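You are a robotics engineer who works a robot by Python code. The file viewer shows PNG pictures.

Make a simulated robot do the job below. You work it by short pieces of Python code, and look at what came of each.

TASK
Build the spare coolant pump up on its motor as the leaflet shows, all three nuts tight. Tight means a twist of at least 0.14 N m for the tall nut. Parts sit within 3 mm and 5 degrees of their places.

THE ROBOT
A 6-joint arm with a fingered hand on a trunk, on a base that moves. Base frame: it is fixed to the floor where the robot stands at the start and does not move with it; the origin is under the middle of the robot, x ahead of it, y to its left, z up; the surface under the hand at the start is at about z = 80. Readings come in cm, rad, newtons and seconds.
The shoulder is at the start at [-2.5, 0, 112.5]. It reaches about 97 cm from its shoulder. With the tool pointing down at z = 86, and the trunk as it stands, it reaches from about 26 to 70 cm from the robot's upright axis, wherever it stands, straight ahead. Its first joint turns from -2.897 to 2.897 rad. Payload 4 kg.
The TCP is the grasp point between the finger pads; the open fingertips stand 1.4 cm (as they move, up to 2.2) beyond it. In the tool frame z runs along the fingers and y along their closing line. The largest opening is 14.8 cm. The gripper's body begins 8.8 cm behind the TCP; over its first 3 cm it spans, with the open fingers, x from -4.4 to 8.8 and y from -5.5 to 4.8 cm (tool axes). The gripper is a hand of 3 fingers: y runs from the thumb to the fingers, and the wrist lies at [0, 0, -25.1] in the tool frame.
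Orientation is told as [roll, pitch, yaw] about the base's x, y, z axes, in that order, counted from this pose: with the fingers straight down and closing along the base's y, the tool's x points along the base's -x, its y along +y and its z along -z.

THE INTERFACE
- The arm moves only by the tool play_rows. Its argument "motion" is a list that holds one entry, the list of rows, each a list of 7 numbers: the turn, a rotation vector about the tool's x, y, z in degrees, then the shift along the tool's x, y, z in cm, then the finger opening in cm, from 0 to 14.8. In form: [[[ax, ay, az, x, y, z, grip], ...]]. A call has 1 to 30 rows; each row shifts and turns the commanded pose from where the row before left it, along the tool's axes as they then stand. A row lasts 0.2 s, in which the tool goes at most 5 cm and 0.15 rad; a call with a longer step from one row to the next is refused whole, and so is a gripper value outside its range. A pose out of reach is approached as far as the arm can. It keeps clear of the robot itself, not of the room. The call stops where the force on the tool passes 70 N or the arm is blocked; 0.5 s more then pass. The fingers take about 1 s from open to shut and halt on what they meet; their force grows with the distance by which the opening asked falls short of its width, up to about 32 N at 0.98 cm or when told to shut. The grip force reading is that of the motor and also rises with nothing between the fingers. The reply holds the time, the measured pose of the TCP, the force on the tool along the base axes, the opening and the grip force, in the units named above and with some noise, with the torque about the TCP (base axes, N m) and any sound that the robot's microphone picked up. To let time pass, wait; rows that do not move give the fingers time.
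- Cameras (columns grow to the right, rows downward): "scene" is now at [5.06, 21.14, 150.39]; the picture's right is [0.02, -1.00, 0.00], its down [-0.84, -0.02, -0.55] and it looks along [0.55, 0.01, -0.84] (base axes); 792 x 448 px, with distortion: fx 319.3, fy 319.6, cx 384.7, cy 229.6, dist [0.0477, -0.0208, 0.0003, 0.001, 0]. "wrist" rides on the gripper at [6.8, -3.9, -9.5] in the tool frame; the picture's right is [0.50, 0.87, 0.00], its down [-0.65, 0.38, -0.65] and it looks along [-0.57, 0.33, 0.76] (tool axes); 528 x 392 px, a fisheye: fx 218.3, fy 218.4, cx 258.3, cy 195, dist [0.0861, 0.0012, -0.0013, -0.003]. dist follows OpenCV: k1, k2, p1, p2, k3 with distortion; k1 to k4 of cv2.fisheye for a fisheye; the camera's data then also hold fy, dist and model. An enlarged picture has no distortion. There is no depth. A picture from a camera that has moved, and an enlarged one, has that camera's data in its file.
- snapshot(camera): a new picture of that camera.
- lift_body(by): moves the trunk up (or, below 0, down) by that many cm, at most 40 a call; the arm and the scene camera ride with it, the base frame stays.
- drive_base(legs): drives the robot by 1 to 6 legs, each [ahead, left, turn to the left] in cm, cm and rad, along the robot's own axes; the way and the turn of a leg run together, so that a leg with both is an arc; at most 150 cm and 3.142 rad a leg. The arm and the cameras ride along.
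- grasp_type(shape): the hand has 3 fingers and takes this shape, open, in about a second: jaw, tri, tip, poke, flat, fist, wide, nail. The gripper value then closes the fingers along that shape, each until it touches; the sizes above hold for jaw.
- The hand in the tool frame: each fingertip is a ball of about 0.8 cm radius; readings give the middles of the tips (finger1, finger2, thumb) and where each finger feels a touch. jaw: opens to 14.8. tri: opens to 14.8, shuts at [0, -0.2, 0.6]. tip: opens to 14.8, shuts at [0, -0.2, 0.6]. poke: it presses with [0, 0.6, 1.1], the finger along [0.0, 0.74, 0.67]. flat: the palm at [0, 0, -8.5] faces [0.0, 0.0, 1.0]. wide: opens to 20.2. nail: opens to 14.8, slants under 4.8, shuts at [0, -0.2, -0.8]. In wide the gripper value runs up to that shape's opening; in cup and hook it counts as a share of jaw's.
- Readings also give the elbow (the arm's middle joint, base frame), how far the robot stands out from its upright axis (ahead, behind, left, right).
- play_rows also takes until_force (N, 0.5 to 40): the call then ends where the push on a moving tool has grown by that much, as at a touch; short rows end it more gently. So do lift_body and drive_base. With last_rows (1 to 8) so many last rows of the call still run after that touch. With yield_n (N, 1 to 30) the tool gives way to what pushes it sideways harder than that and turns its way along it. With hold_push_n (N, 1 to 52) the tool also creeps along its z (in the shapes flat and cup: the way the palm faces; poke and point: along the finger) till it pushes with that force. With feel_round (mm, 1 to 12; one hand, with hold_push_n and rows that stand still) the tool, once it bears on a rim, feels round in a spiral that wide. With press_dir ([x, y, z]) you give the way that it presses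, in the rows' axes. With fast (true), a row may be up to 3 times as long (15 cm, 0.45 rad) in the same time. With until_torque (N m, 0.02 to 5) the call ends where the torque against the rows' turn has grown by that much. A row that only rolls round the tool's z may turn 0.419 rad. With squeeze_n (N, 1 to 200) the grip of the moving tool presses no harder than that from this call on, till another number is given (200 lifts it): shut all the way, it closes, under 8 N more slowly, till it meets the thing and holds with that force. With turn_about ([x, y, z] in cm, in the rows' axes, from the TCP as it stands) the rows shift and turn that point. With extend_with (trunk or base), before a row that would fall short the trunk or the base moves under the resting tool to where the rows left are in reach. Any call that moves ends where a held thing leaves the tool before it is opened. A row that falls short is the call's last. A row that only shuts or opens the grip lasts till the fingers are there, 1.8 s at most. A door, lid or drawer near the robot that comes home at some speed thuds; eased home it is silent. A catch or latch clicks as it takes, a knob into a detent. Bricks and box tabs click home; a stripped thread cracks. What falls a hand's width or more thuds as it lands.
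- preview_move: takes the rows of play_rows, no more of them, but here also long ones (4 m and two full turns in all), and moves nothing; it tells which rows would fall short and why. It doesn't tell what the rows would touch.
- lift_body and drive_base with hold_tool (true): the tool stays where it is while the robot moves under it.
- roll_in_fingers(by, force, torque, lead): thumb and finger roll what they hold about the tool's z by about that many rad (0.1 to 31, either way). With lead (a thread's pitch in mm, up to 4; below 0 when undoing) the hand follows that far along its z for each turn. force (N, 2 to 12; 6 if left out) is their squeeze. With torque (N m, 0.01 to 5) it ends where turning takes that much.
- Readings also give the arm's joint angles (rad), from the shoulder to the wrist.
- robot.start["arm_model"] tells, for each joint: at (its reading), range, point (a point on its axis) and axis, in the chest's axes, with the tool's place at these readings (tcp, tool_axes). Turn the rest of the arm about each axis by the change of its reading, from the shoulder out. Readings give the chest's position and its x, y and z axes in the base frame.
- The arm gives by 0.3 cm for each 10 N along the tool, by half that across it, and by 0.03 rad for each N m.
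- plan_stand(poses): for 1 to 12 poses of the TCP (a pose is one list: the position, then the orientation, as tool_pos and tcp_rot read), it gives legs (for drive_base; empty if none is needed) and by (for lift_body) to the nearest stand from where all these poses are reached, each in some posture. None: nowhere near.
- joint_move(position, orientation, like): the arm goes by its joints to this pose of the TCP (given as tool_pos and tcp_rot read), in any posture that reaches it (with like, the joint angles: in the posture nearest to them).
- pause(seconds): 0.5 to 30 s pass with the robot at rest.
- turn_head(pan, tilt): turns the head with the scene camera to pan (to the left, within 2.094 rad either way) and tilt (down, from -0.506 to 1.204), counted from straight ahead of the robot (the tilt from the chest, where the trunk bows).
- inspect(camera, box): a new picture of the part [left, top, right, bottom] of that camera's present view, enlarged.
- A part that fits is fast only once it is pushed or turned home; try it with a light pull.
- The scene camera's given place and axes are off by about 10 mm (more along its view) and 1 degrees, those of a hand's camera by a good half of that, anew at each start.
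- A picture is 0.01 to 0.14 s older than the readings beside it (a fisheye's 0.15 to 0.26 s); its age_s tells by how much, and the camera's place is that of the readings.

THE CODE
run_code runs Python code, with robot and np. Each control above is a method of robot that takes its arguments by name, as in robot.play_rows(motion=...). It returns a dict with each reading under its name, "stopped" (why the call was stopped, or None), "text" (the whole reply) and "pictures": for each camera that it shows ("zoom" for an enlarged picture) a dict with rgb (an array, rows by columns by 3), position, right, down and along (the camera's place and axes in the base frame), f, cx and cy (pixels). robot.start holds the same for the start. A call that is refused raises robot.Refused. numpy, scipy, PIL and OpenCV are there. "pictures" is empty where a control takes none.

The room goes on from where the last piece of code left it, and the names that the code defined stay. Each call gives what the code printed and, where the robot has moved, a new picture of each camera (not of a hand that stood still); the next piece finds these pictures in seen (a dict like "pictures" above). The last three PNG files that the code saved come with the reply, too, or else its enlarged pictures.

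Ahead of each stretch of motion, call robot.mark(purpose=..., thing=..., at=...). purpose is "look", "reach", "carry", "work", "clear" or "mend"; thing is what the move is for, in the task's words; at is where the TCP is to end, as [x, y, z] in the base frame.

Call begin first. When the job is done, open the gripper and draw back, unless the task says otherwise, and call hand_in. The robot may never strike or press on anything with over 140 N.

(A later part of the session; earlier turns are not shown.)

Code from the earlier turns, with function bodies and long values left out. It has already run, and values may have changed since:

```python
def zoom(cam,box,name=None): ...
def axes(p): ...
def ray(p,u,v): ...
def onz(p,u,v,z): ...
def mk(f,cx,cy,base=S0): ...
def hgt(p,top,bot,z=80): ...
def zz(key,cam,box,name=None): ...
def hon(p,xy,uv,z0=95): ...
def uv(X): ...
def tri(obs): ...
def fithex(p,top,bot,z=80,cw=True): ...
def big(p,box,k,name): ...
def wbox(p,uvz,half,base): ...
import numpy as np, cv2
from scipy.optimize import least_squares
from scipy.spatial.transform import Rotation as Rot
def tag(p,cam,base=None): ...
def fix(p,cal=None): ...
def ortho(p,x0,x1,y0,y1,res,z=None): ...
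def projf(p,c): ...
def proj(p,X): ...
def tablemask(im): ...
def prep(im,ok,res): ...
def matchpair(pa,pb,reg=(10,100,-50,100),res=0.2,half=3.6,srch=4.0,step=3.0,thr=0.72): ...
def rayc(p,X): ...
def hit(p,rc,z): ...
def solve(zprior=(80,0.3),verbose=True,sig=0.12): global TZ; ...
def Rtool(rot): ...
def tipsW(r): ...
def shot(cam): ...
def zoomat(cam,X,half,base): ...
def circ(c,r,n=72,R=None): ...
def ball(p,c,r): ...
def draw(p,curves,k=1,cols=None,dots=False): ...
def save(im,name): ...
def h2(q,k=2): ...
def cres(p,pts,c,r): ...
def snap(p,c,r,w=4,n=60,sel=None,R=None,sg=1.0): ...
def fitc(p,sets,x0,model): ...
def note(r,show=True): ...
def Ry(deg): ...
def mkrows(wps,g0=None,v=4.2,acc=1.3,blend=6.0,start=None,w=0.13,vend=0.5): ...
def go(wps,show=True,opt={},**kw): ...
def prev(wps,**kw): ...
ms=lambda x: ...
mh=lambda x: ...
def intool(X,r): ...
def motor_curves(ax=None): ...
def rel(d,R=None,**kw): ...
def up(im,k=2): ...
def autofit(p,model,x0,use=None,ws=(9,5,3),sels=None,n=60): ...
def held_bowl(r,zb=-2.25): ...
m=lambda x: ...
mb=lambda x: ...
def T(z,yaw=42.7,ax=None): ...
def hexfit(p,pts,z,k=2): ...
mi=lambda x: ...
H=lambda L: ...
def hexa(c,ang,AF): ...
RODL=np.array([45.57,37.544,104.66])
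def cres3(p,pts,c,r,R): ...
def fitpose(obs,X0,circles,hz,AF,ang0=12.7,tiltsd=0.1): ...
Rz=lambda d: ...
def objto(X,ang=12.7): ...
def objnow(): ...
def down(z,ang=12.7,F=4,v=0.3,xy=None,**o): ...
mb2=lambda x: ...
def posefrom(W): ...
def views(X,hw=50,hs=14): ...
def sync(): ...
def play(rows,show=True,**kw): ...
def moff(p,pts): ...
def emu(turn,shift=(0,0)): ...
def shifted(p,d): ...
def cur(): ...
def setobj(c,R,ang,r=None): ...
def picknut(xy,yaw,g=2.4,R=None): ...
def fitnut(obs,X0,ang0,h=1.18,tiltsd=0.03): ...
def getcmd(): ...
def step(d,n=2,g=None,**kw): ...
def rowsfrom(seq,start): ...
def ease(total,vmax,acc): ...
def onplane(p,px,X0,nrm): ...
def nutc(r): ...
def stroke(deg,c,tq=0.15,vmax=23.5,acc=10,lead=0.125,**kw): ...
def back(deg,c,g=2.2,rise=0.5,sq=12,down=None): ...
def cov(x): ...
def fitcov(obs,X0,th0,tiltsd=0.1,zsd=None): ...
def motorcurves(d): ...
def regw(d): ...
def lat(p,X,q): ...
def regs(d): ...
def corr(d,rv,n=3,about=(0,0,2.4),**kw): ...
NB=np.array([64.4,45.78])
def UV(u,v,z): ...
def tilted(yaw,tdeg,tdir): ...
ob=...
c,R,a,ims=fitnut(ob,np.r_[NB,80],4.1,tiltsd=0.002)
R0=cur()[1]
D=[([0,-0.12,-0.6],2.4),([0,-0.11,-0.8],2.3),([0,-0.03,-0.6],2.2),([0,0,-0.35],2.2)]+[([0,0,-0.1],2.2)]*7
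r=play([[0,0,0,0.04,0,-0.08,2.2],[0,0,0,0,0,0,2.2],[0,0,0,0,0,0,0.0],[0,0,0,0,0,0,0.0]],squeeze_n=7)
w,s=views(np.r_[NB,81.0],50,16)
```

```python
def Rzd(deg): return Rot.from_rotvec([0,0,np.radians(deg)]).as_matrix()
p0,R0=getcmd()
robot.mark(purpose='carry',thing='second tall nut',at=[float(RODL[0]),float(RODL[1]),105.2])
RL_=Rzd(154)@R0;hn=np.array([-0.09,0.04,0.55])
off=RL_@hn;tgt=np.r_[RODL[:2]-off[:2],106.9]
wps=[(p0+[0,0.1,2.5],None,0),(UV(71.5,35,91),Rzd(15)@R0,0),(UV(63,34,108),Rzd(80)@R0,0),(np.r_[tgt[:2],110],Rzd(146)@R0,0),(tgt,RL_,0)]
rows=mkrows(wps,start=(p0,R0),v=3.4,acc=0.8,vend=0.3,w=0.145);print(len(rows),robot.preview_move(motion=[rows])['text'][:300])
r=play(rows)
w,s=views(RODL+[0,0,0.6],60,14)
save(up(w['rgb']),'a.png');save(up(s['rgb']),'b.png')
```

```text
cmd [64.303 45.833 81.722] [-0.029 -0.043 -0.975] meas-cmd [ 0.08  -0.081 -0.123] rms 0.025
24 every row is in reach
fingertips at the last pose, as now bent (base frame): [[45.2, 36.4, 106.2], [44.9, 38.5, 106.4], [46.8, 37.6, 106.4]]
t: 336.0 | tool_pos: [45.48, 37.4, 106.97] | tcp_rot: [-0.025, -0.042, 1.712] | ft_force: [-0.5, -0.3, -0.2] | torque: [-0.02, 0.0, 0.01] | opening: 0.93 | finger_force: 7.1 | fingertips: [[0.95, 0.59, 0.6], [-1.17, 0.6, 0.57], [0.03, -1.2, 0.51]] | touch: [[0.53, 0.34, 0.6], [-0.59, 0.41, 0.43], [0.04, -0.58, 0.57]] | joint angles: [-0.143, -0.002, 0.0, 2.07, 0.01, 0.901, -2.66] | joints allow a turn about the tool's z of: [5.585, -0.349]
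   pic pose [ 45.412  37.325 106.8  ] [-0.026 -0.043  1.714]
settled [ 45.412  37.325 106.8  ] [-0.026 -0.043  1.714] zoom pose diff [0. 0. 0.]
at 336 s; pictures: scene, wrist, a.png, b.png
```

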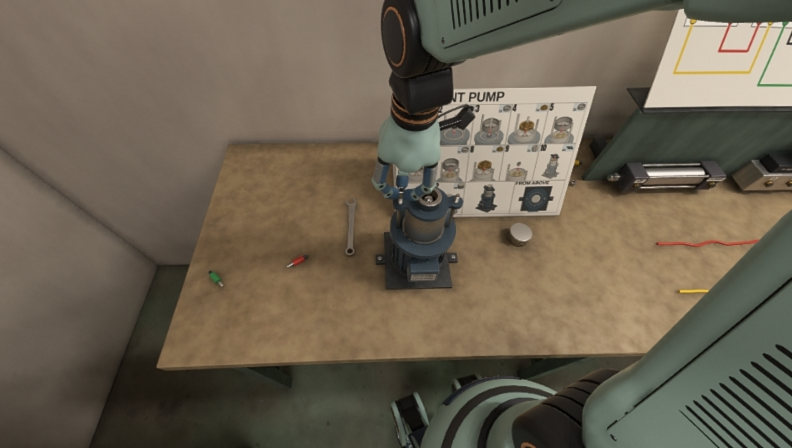

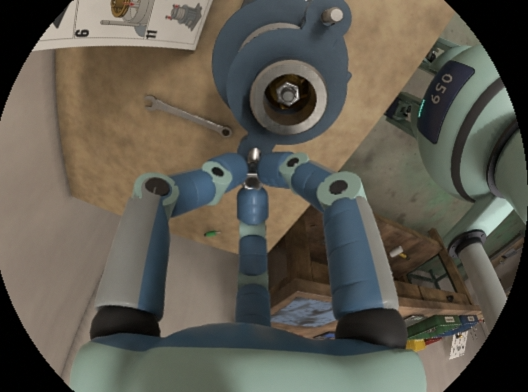

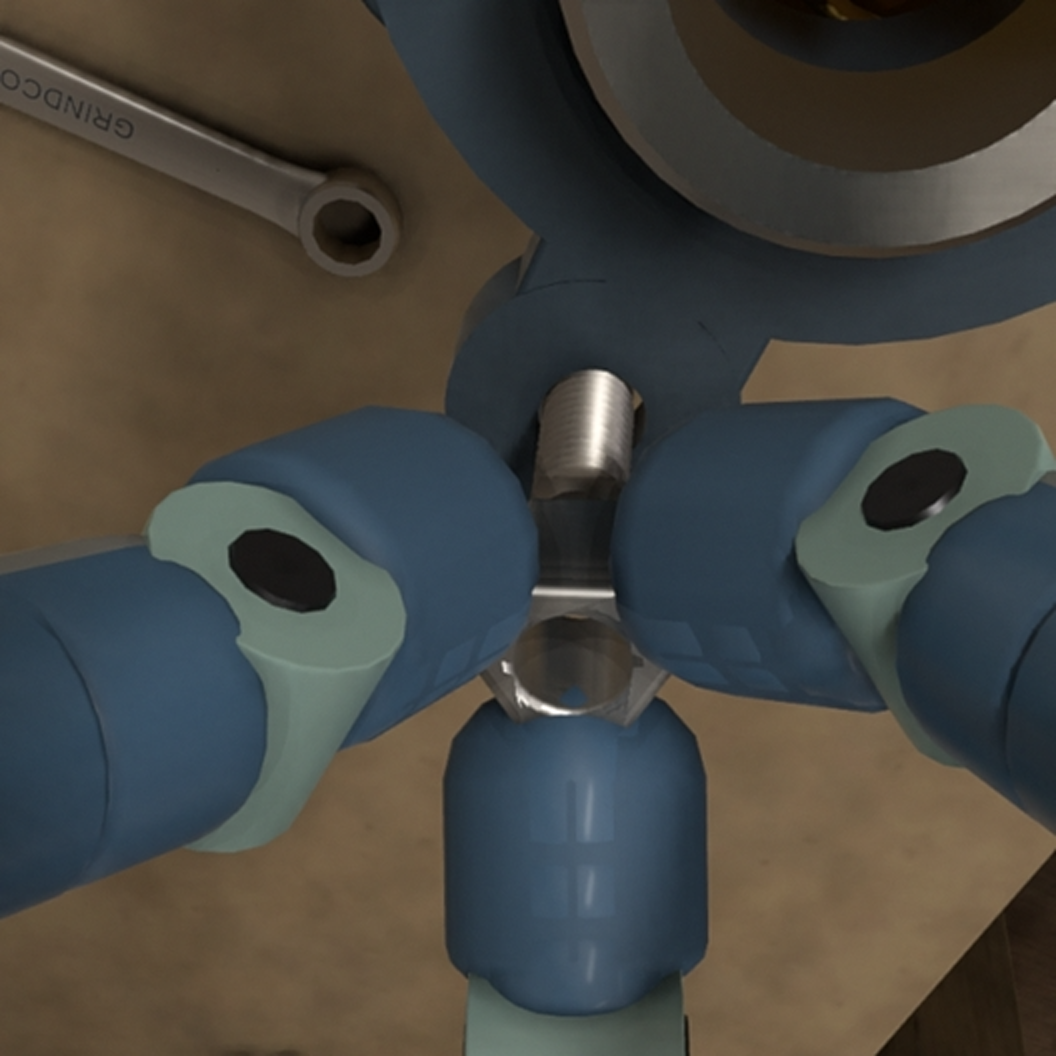

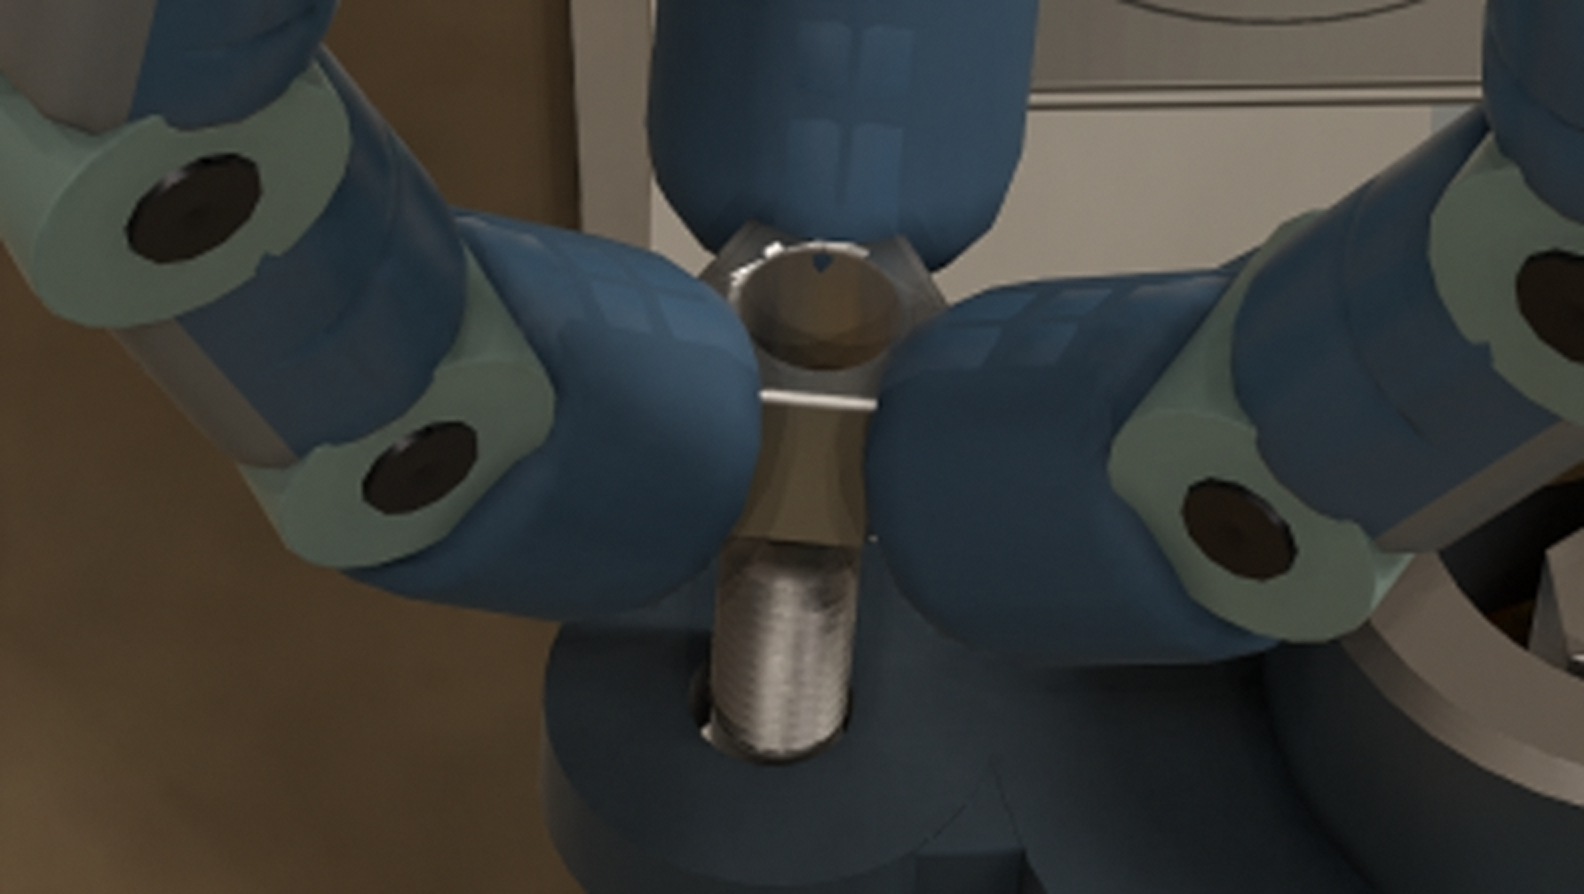

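```python
def rodreg(p,pts):
    # lateral shift of the picture so that the rod's centre line fits
    C=np.array(p['position']);e=np.cross([0,0,1],ROD-C);e/=np.linalg.norm(e)
    k=least_squares(lambda k:[lat(p,ROD+k[0]*e,q) for q in pts],[0.]);return k.x[0]*e,k.fun
ROD=RODL
dw,f1=rodreg(w,[(590,410),(583,470)]);ds,f2=rodreg(s,[(779,700),(787,580)]);print(dw,f1,ds,f2)
ob=[(shifted(w,dw),{'top':[(522,724),(627,726),(668,675)],'c':(573,665),'edge':[(545,502),(605,503)]}),
    (shifted(s,ds),{'top':[(752,223),(903,234),(948,310)],'c':(822,306),'edge':[(735,538),(855,545)]})]
c,R,a,ims=fitnut(ob,RODL+[0,0,0.7],38,tiltsd=0.03)
print('offset',c-RODL);getcmd();save(ims[0],'a.png');save(ims[1],'b.png')
```

```text
[-0.275 -0.158  0.   ] [ 0.275 -0.262] [ 0.006 -0.063 -0.   ] [-0.552  0.543]
nut base [ 45.382  37.473 105.366] top [ 45.488  37.53  106.54 ] tilt [-2.775  5.156] ang 35.0 res 2.4
offset [-0.188 -0.071  0.706]
cmd [ 45.616  37.435 106.839] [-0.029 -0.044  1.713] meas-cmd [-0.204 -0.111 -0.039] rms 0.027
at 336 s; pictures: scene, wrist, a.png, b.png
```

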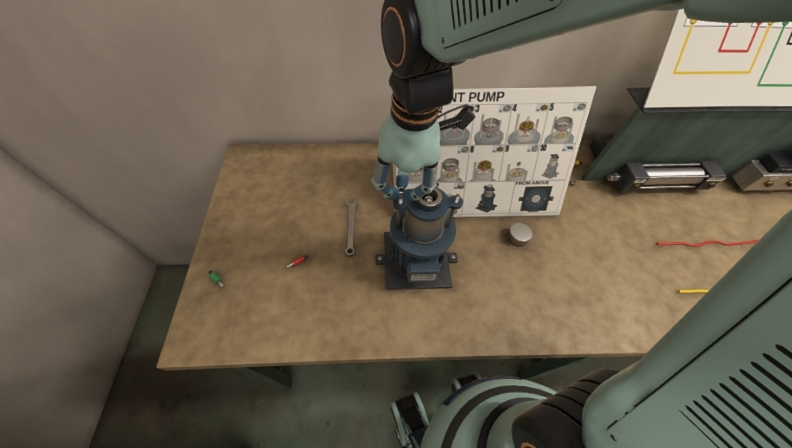

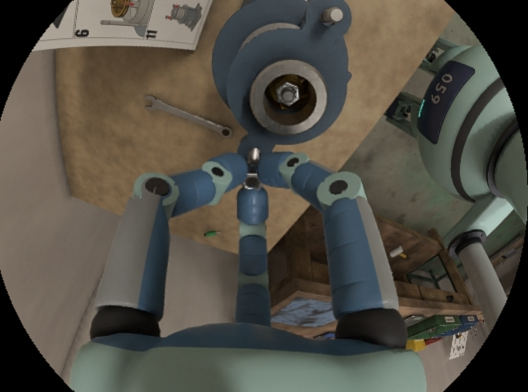

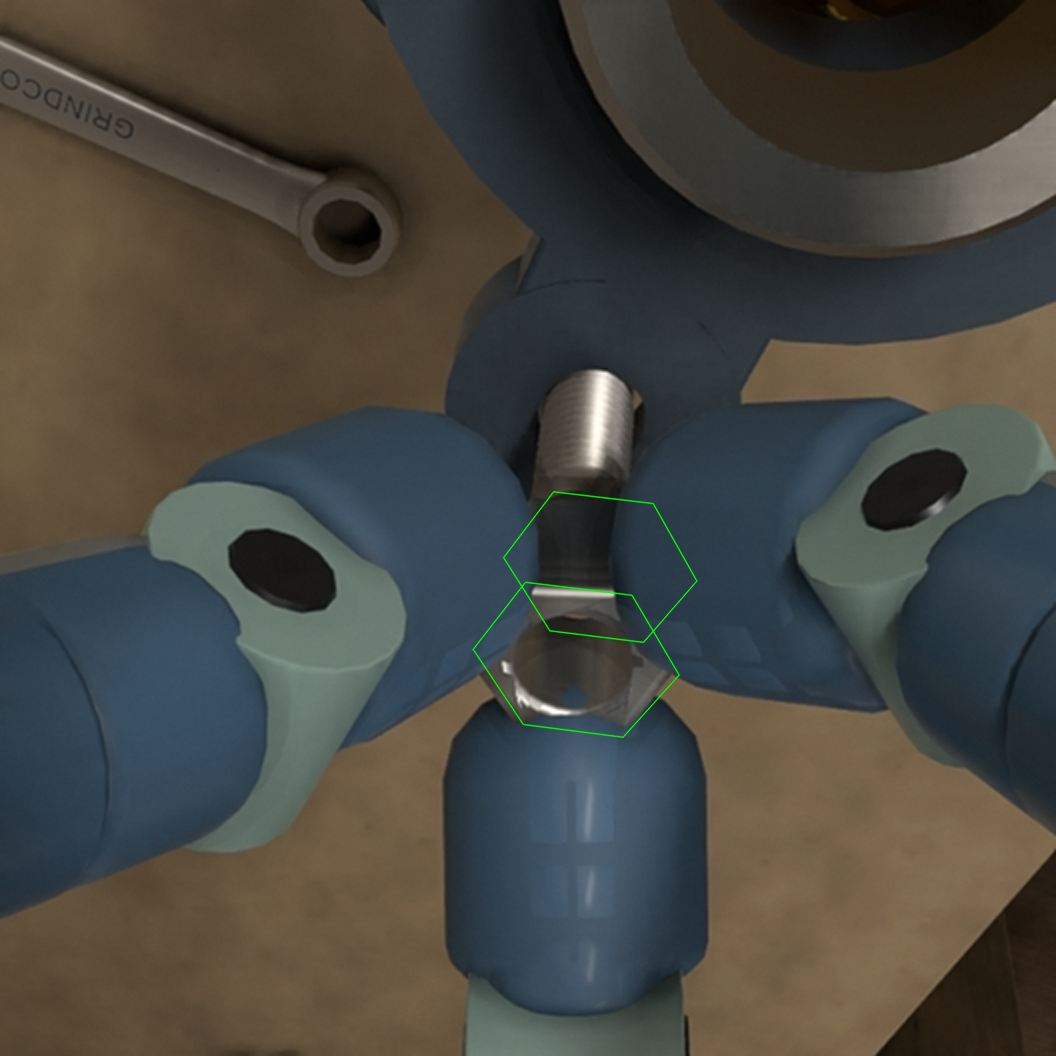

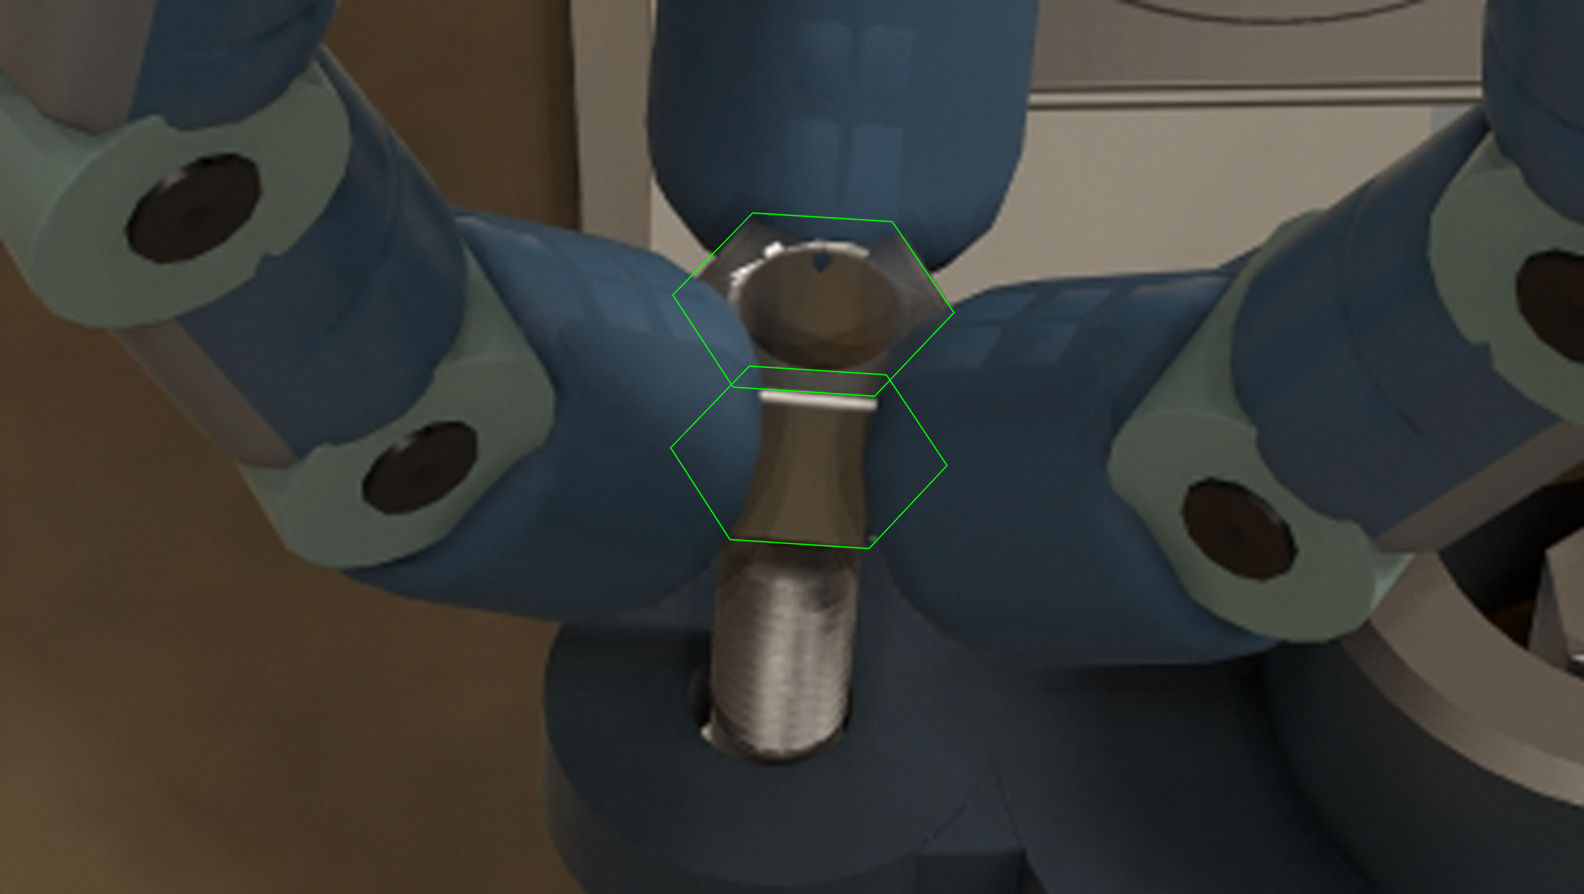

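```python
def latfit(obs):
    k=least_squares(lambda d:[lat(p,ROD+np.r_[d,0],q) for p,q in obs],[0.,0.]);return k.x
print(latfit([(shifted(w,dw),(573,665)),(shifted(s,ds),(822,306))]))
print(latfit([(shifted(w,dw),(574,592)),(shifted(s,ds),(815,400))]))
ln=np.array([ROD+[0,0,z] for z in np.linspace(-1.7,2,10)])
save(draw(shifted(w,dw),[ln,circ(ROD,0.4),circ(ROD-[0,0,1.7],0.4)],k=2),'a.png');save(draw(shifted(s,ds),[ln,circ(ROD,0.4),circ(ROD-[0,0,1.7],0.4)],k=2),'b.png')
```

```text
[-0.035 -0.061]
[ 0.017 -0.062]
at 336 s; pictures: a.png, b.png
```

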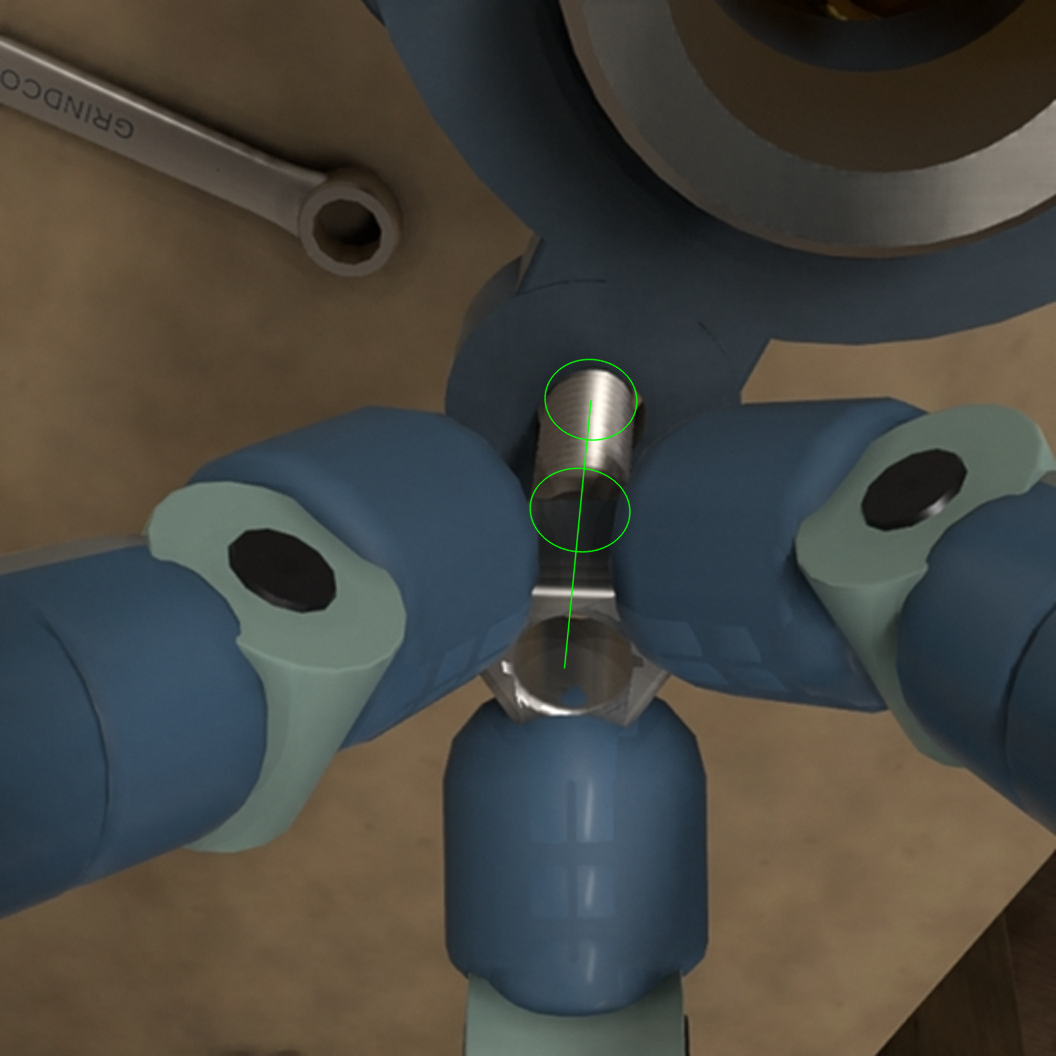

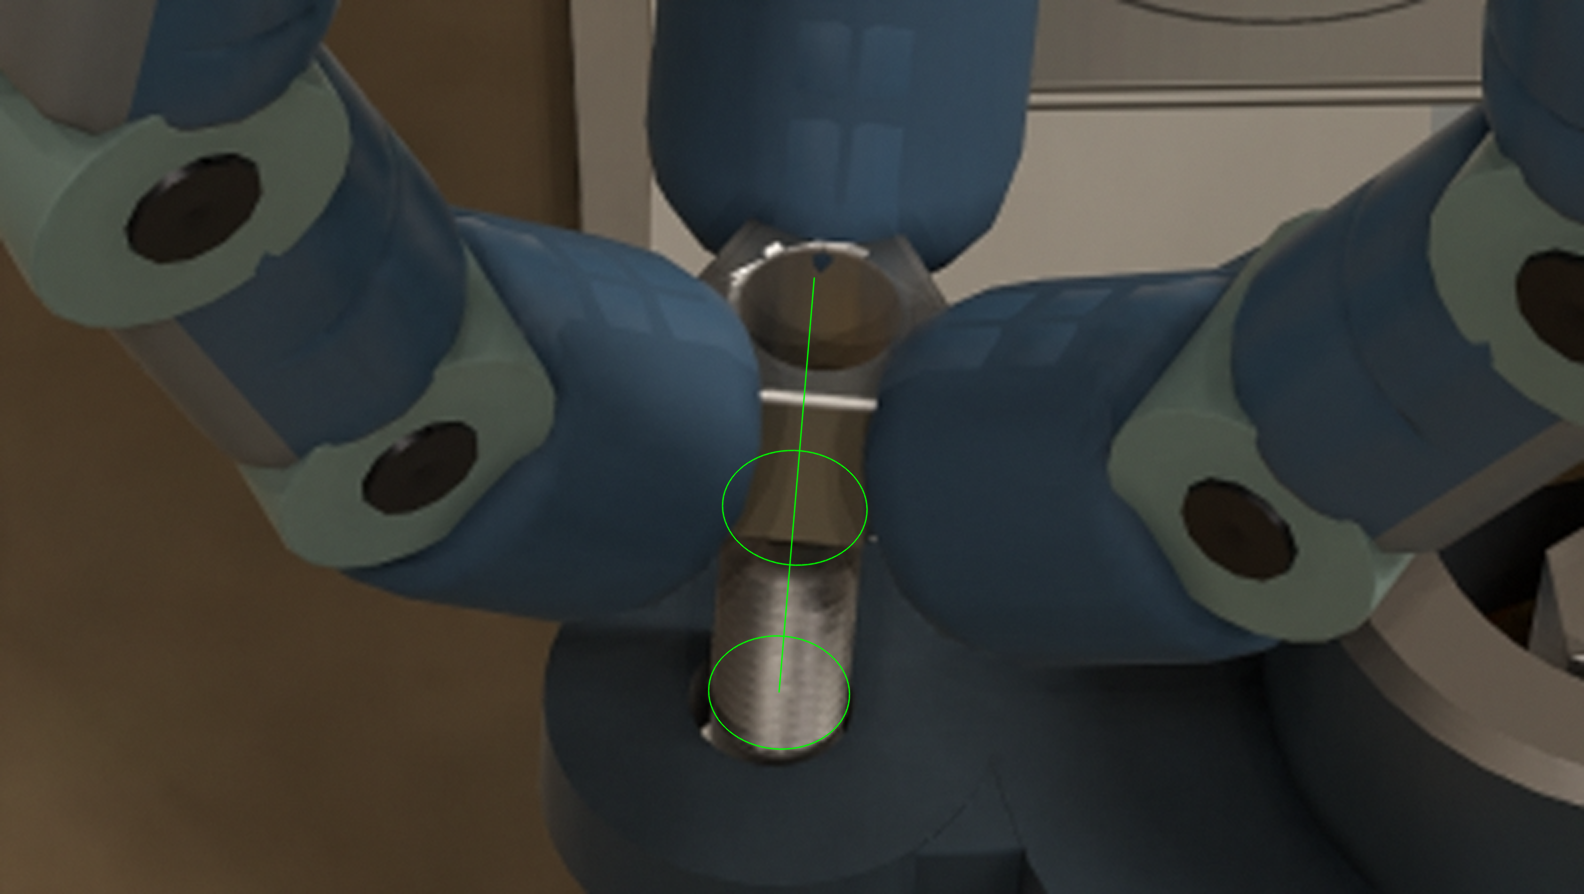

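```python
R0=cur()[1]
D=[[0,0.03,-0.25],[0,0.01,-0.25]]+[[0,0,-0.17]]*11
r=play([[0,0,0,*map(float,R0.T@np.array(d)),0.0] for d in D],until_force=2.0)
print(nutc(r))
w,s=views(RODL+[0,0,-0.2],60,14)
save(up(w['rgb']),'a.png');save(up(s['rgb']),'b.png')
```

```text
t: 338.6 | tool_pos: [45.57, 37.42, 105.02] | tcp_rot: [-0.025, -0.042, 1.712] | ft_force: [-0.1, 0.2, -1.9] | torque: [0.02, -0.02, -0.04] | opening: 1.12 | finger_force: 6.8 | fingertips: [[0.95, 0.59, 0.6], [-1.17, 0.6, 0.57], [0.05, -1.21, 0.47]] | touch: [[0.61, 0.32, 0.61], [-0.6, 0.44, 0.44], [0.04, -0.6, 0.54]] | joint angles: [-0.143, 0.026, 0.0, 2.094, 0.01, 0.848, -2.66] | joints allow a turn about the tool's z of: [5.585, -0.349] | stopped in row 11: the force on the tool changed by as much as was asked; the commanded pose now lies on the row's line, as far along as the tool got
   pic pose [ 45.507  37.348 104.93 ] [-0.026 -0.043  1.712]
(array([-0.113,  0.004]), array([1.118, 1.313, 1.21 ]))
settled [ 45.507  37.348 104.93 ] [-0.026 -0.043  1.712] zoom pose diff [0. 0. 0.]
at 339 s; pictures: scene, wrist, a.png, b.png
```

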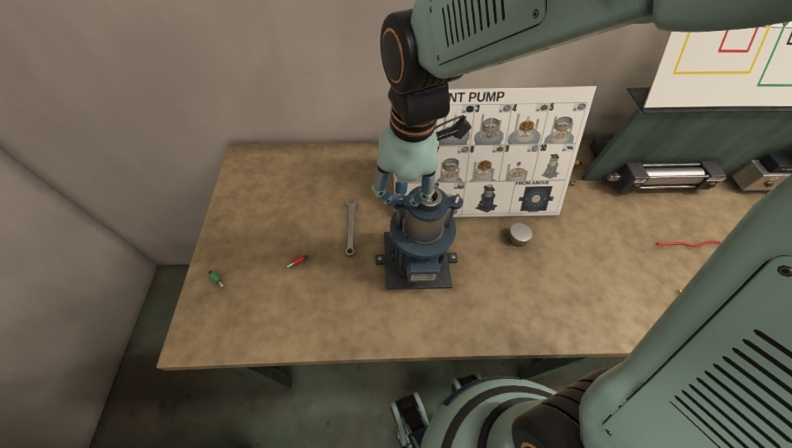

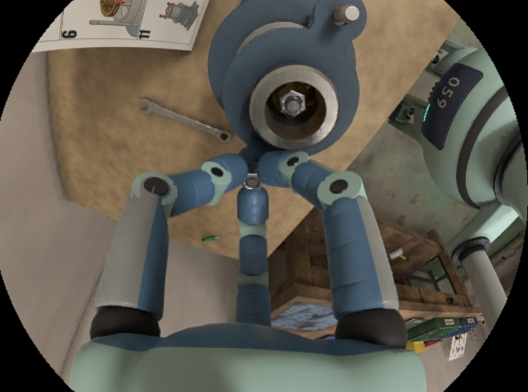

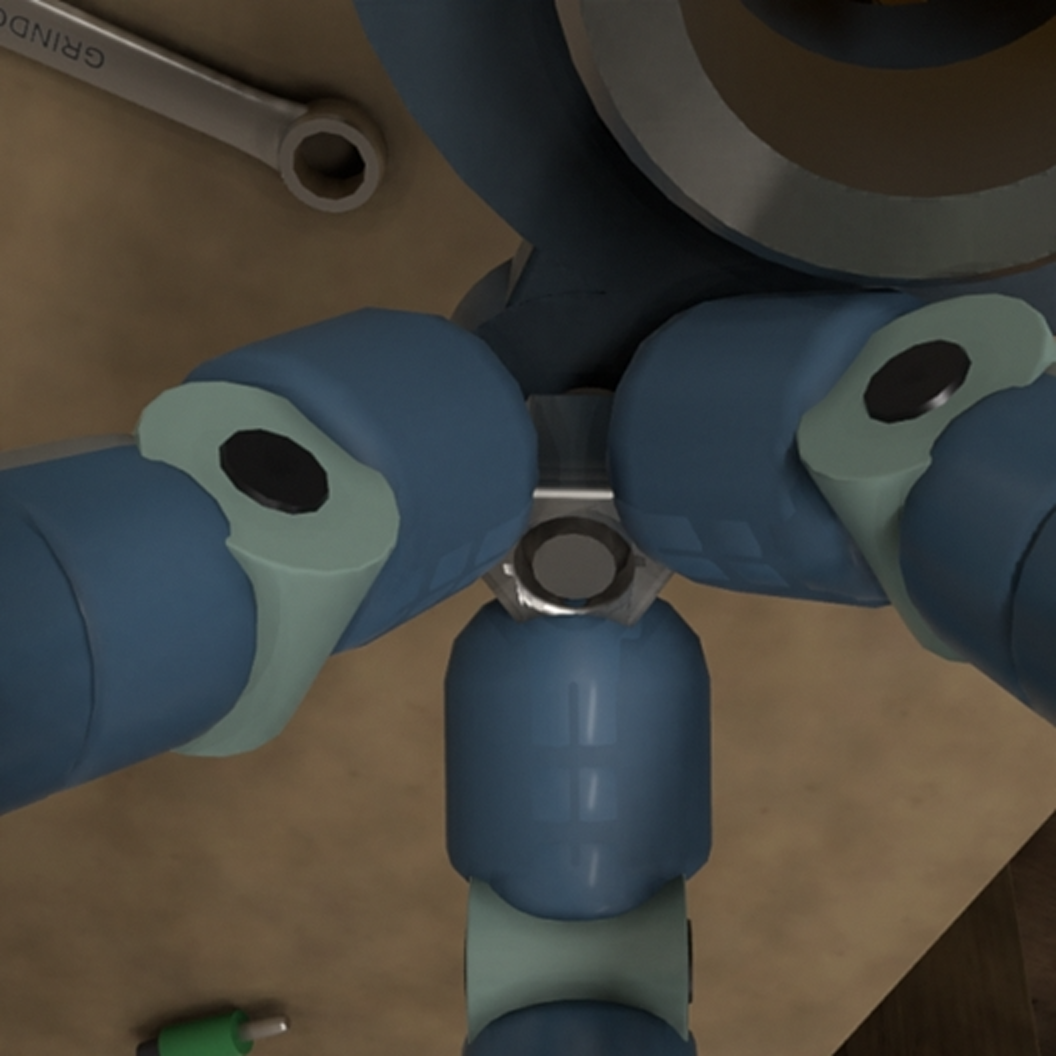

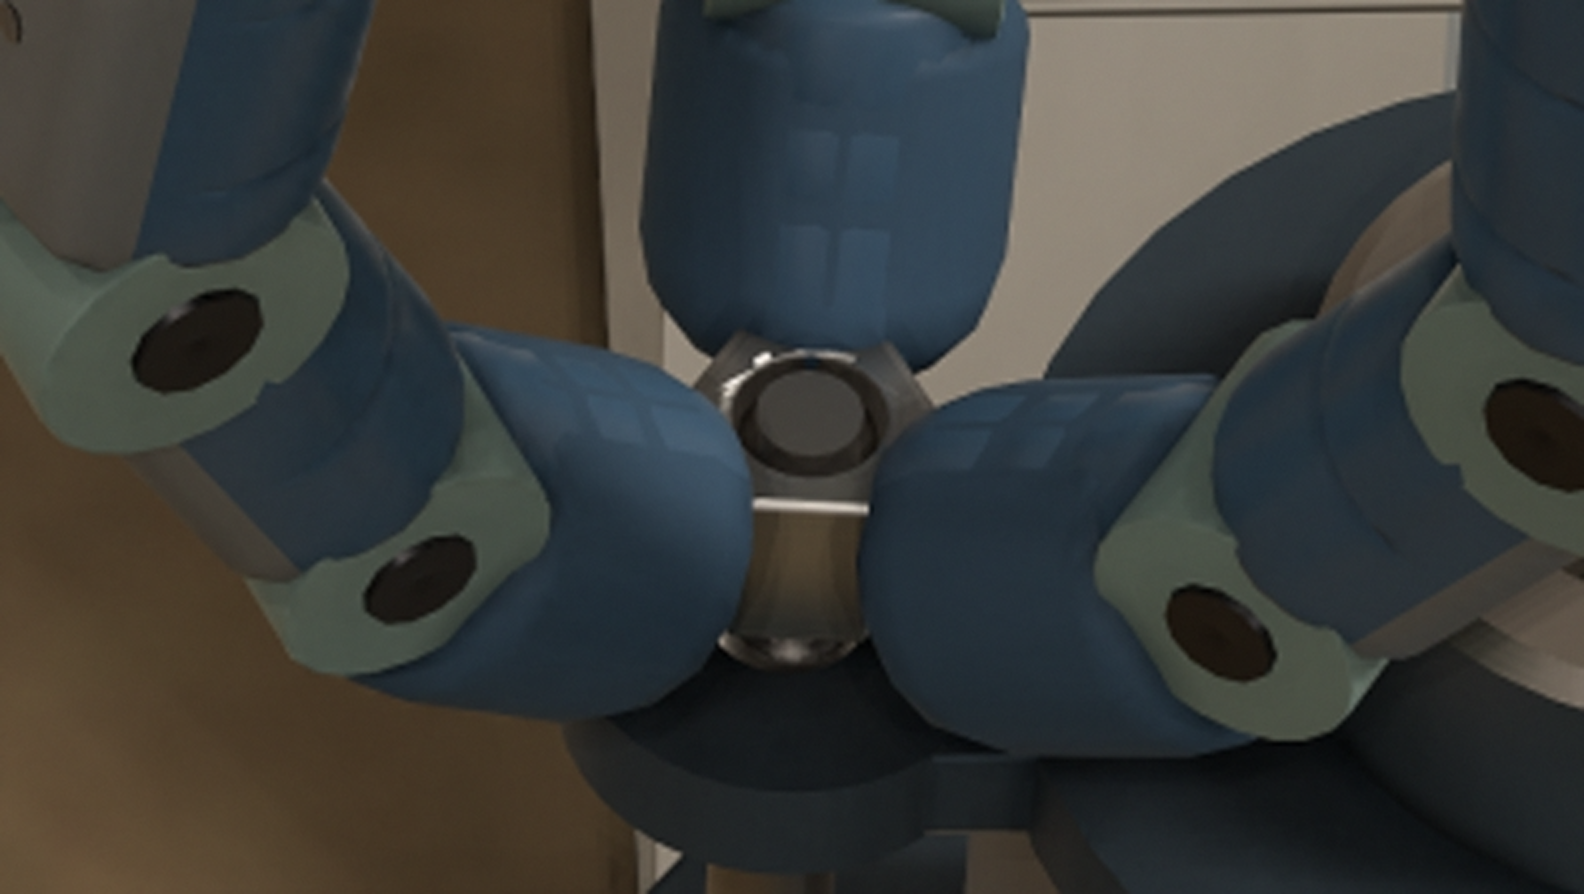

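```python
def tiltvec(R):
    a=-R[:,2];return np.degrees(np.arcsin(np.linalg.norm(a[:2])))*a[:2]/max(np.linalg.norm(a[:2]),1e-9)
def fromtilt(yaw,tv): return tilted(yaw,np.linalg.norm(tv),np.degrees(np.arctan2(tv[1],tv[0])))
def yawof(R):
    Q=fromtilt(0,tiltvec(R)).T@R;return -np.degrees(np.arctan2(Q[1,0],Q[0,0]))
def firststroke(yend,tv1,c,nt=6,vmax=20,lead=0.125,tq=0.15,**kw):
    p0,R0=getcmd();y0=yawof(R0);tv0=tiltvec(R0);print('yaw',y0,'tilt',tv0)
    Rs=[R0]+[fromtilt(y0-8.2*(k+1)+3,tv0+(np.array(tv1)-tv0)*(k+1)/nt) for k in range(nt)]
    rows=[[*map(float,np.degrees(Rot.from_matrix(A.T@B).as_rotvec())),0,0,0.003,0.0] for A,B in zip(Rs,Rs[1:])]
    rest=(y0-8.2*nt+3-yend)%360
    rows+=[[0,0,round(float(x),3),0,0,round(float(x)/360*lead,4),0.0] for x in np.diff(np.r_[0,ease(rest,vmax,14)])]
    print(np.round(rows,2)[[0,nt-1,nt,-1]],len(rows),rest)
    return play(rows,turn_about=[float(c[0]),float(c[1]),0.58],until_torque=tq,**kw)
robot.mark(purpose='work',thing='second tall nut',at=[float(RODL[0]),float(RODL[1]),104.9])
TVL=4*np.array([np.cos(np.radians(102.7)),np.sin(np.radians(102.7))])
r=firststroke(-197.3,TVL,(-0.1,0.02),vmax=17,squeeze_n=9)
print(nutc(r))
w,s=views(RODL+[0,0,-0.2],70,18)
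save(up(w['rgb']),'a.png');save(up(s['rgb']),'b.png')
```

```text
cmd [ 45.667  37.465 105.203] [-0.029 -0.043  1.713] meas-cmd [-0.16  -0.117 -0.273] rms 0.025
yaw 98.1018087860954 tilt [-1.271 -2.695]
[[-0.17  1.09  5.19  0.    0.    0.    0.  ]
 [ 0.56  0.95  8.19  0.    0.    0.    0.  ]
 [ 0.    0.   10.72  0.    0.    0.    0.  ]
 [ 0.    0.   10.72  0.    0.    0.    0.  ]] 22 249.20180878609543
t: 343.5 | tool_pos: [45.74, 37.53, 105.06] | tcp_rot: [0.062, 0.035, 2.836] | ft_force: [-2.9, -0.8, -1.7] | torque: [-0.01, 0.06, -0.04] | opening: 0.97 | finger_force: 9.1 | fingertips: [[0.94, 0.71, 0.68], [-1.05, 0.73, 0.52], [-0.04, -1.14, 0.5]] | touch: [[0.51, 0.38, 0.56], [-0.65, 0.33, 0.57], [0.0, -0.47, 0.53]] | joint angles: [-0.204, 0.077, 0.0, 2.03, -0.112, 0.941, 2.637] | joints allow a turn about the tool's z of: [0.349, -5.585]
   pic pose [ 45.705  37.508 104.985] [0.063 0.037 2.835]
(array([-0.061,  0.054]), array([1.169, 1.274, 1.14 ]))
settled [ 45.705  37.508 104.985] [0.063 0.037 2.835] zoom pose diff [0. 0. 0.]
at 343 s; pictures: scene, wrist, a.png, b.png
```

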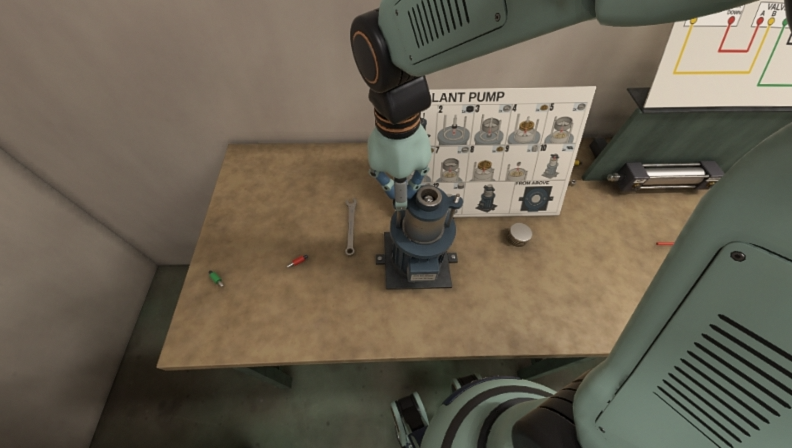

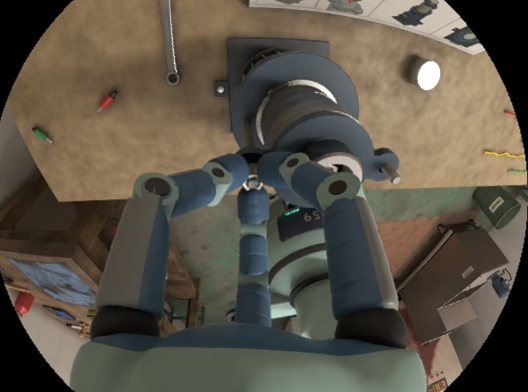

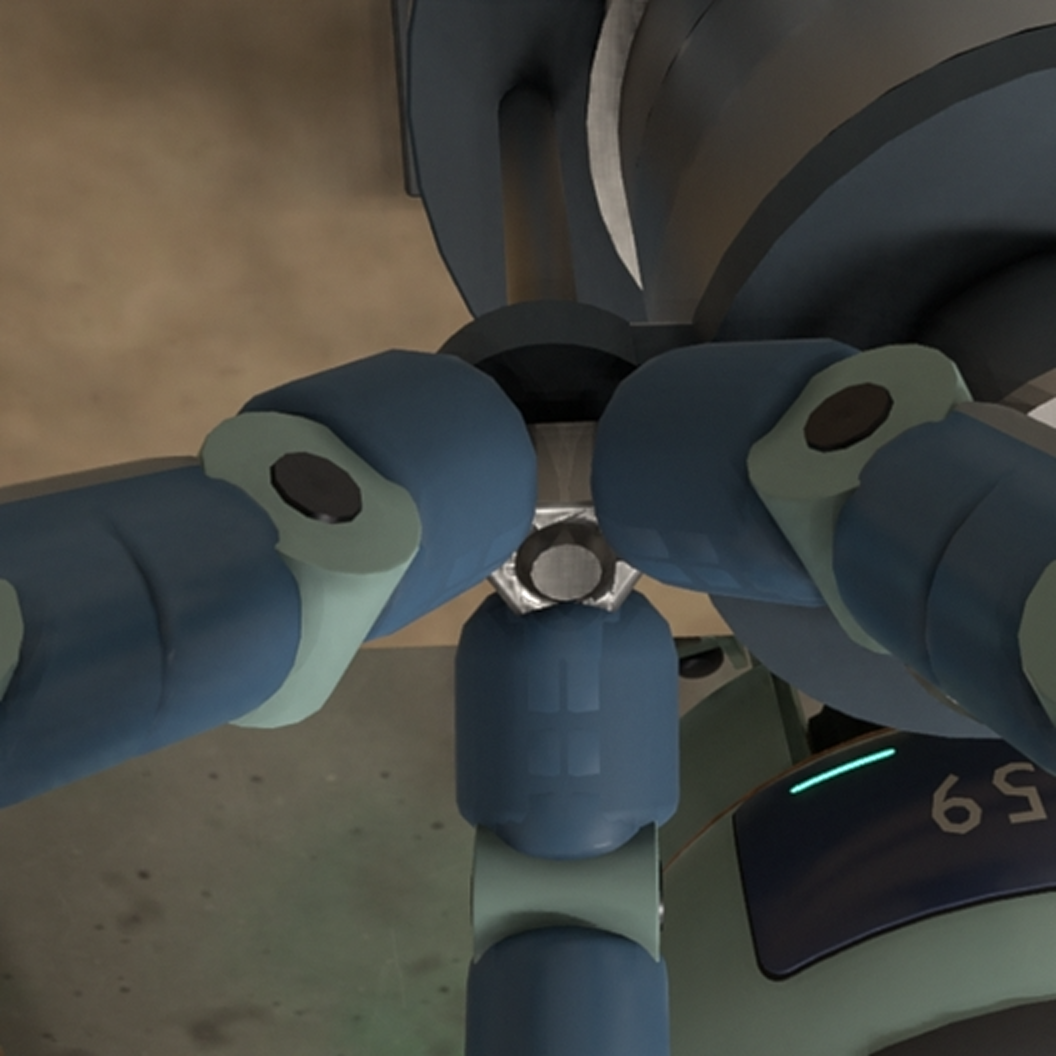

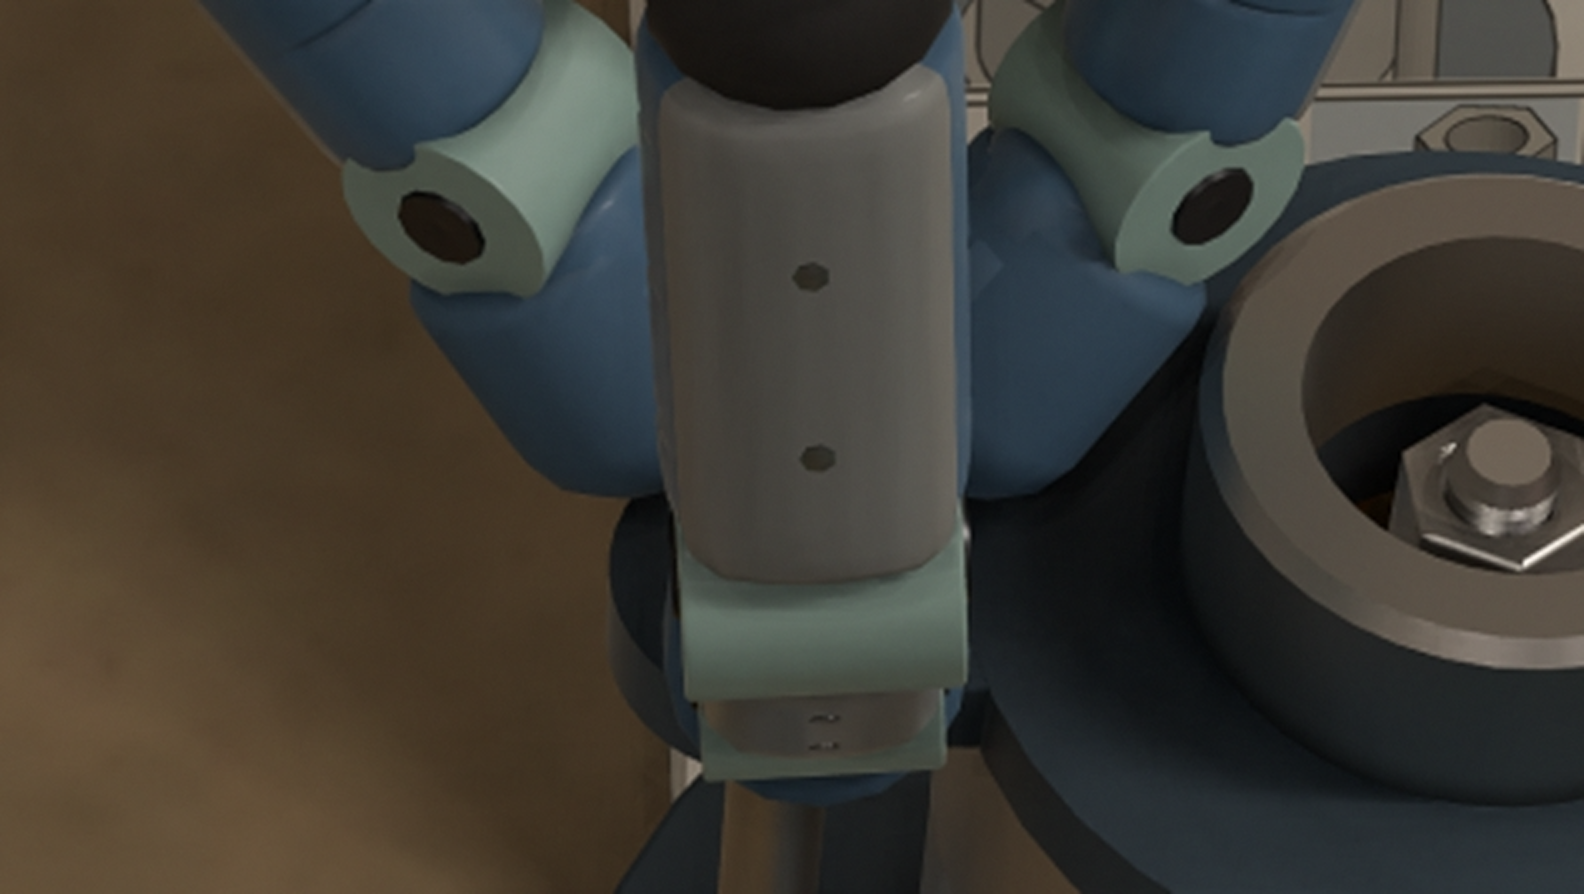

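```python
def back2(deg,c,off=(0,0,0),g=1.8,rise=0.6,sq=9):
    R0=cur()[1];o=R0.T@np.r_[off[:2],0.]
    a=np.diff(np.r_[0,ease(deg-16.8,23.7,25)])
    rows=[[0,0,0,0,0,0,g],[0,0,-8.4,float(o[0]),float(o[1]),float(-rise+o[2]),g]]+[[0,0,-round(float(x),3),0,0,0,g] for x in a]+[[0,0,-8.4,0,0,float(rise-off[2]),g],[0,0,0,0,0,0,g],[0,0,0,0,0,0,0.0]]
    return play(rows,turn_about=[float(c[0]),float(c[1]),0.0],squeeze_n=sq)
r=back2(300,(-0.05,0.04),off=(-0.1,-0.02,-0.12));c,d=nutc(r);print(c,d)
w,s=views(RODL+[0,0,-0.2],60,14);save(up(s['rgb']),'c.png')
if np.linalg.norm(c)<0.3 and d.mean()>1.05 and not r['stopped']:
    r=stroke(300,(c+np.array([-0.03,0.03]))/2,tq=0.13,vmax=21,acc=10,lead=0.11)
    print(r['stopped'],nutc(r))
    w,s=views(RODL+[0,0,-0.2],60,16)
save(up(w['rgb']),'a.png');save(up(s['rgb']),'b.png')
```

```text
t: 348.6 | tool_pos: [45.71, 37.46, 104.8] | tcp_rot: [0.004, 0.066, 1.788] | ft_force: [0.6, 0.1, 0.6] | mean force: [0.28, 0.45, 0.04] | torque: [0.03, 0.01, -0.03] | opening: 0.82 | finger_force: 6.1 | fingertips: [[1.01, 0.68, 0.5], [-1.05, 0.73, 0.52], [0.04, -1.21, 0.59]] | touch: [[0.56, 0.23, 0.5], [-0.61, 0.45, 0.66], [-0.05, -0.58, 0.62]] | joint angles: [-0.201, 0.073, 0.0, 2.04, -0.106, 0.932, -2.608] | joints allow a turn about the tool's z of: [5.585, -0.349]
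   pic pose [ 45.615  37.393 104.696] [0.001 0.068 1.788]
[-0.034  0.023] [1.215 1.274 1.21 ]
settled [ 45.615  37.393 104.696] [0.001 0.068 1.788] zoom pose diff [0. 0. 0.]
t: 352.3 | tool_pos: [45.63, 37.7, 104.68] | tcp_rot: [0.056, 0.033, 2.842] | ft_force: [-0.2, -0.6, 1.1] | torque: [0.04, 0.0, -0.02] | opening: 0.8 | finger_force: 5.5 | fingertips: [[0.95, 0.6, 0.55], [-1.08, 0.56, 0.7], [0.04, -1.06, 0.62]] | touch: [[0.46, 0.27, 0.51], [-0.72, 0.35, 0.57], [-0.04, -0.53, 0.63]] | joint angles: [-0.202, 0.077, 0.0, 2.039, -0.106, 0.927, 2.625] | joints allow a turn about the tool's z of: [0.349, -5.585]
   pic pose [ 45.455  37.455 104.635] [0.057 0.034 2.842]
None (array([-0.053,  0.073]), array([1.123, 1.215, 1.06 ]))
settled [ 45.455  37.455 104.635] [0.057 0.034 2.842] zoom pose diff [0. 0. 0.]
at 352 s; pictures: scene, wrist, c.png, a.png, b.png
```

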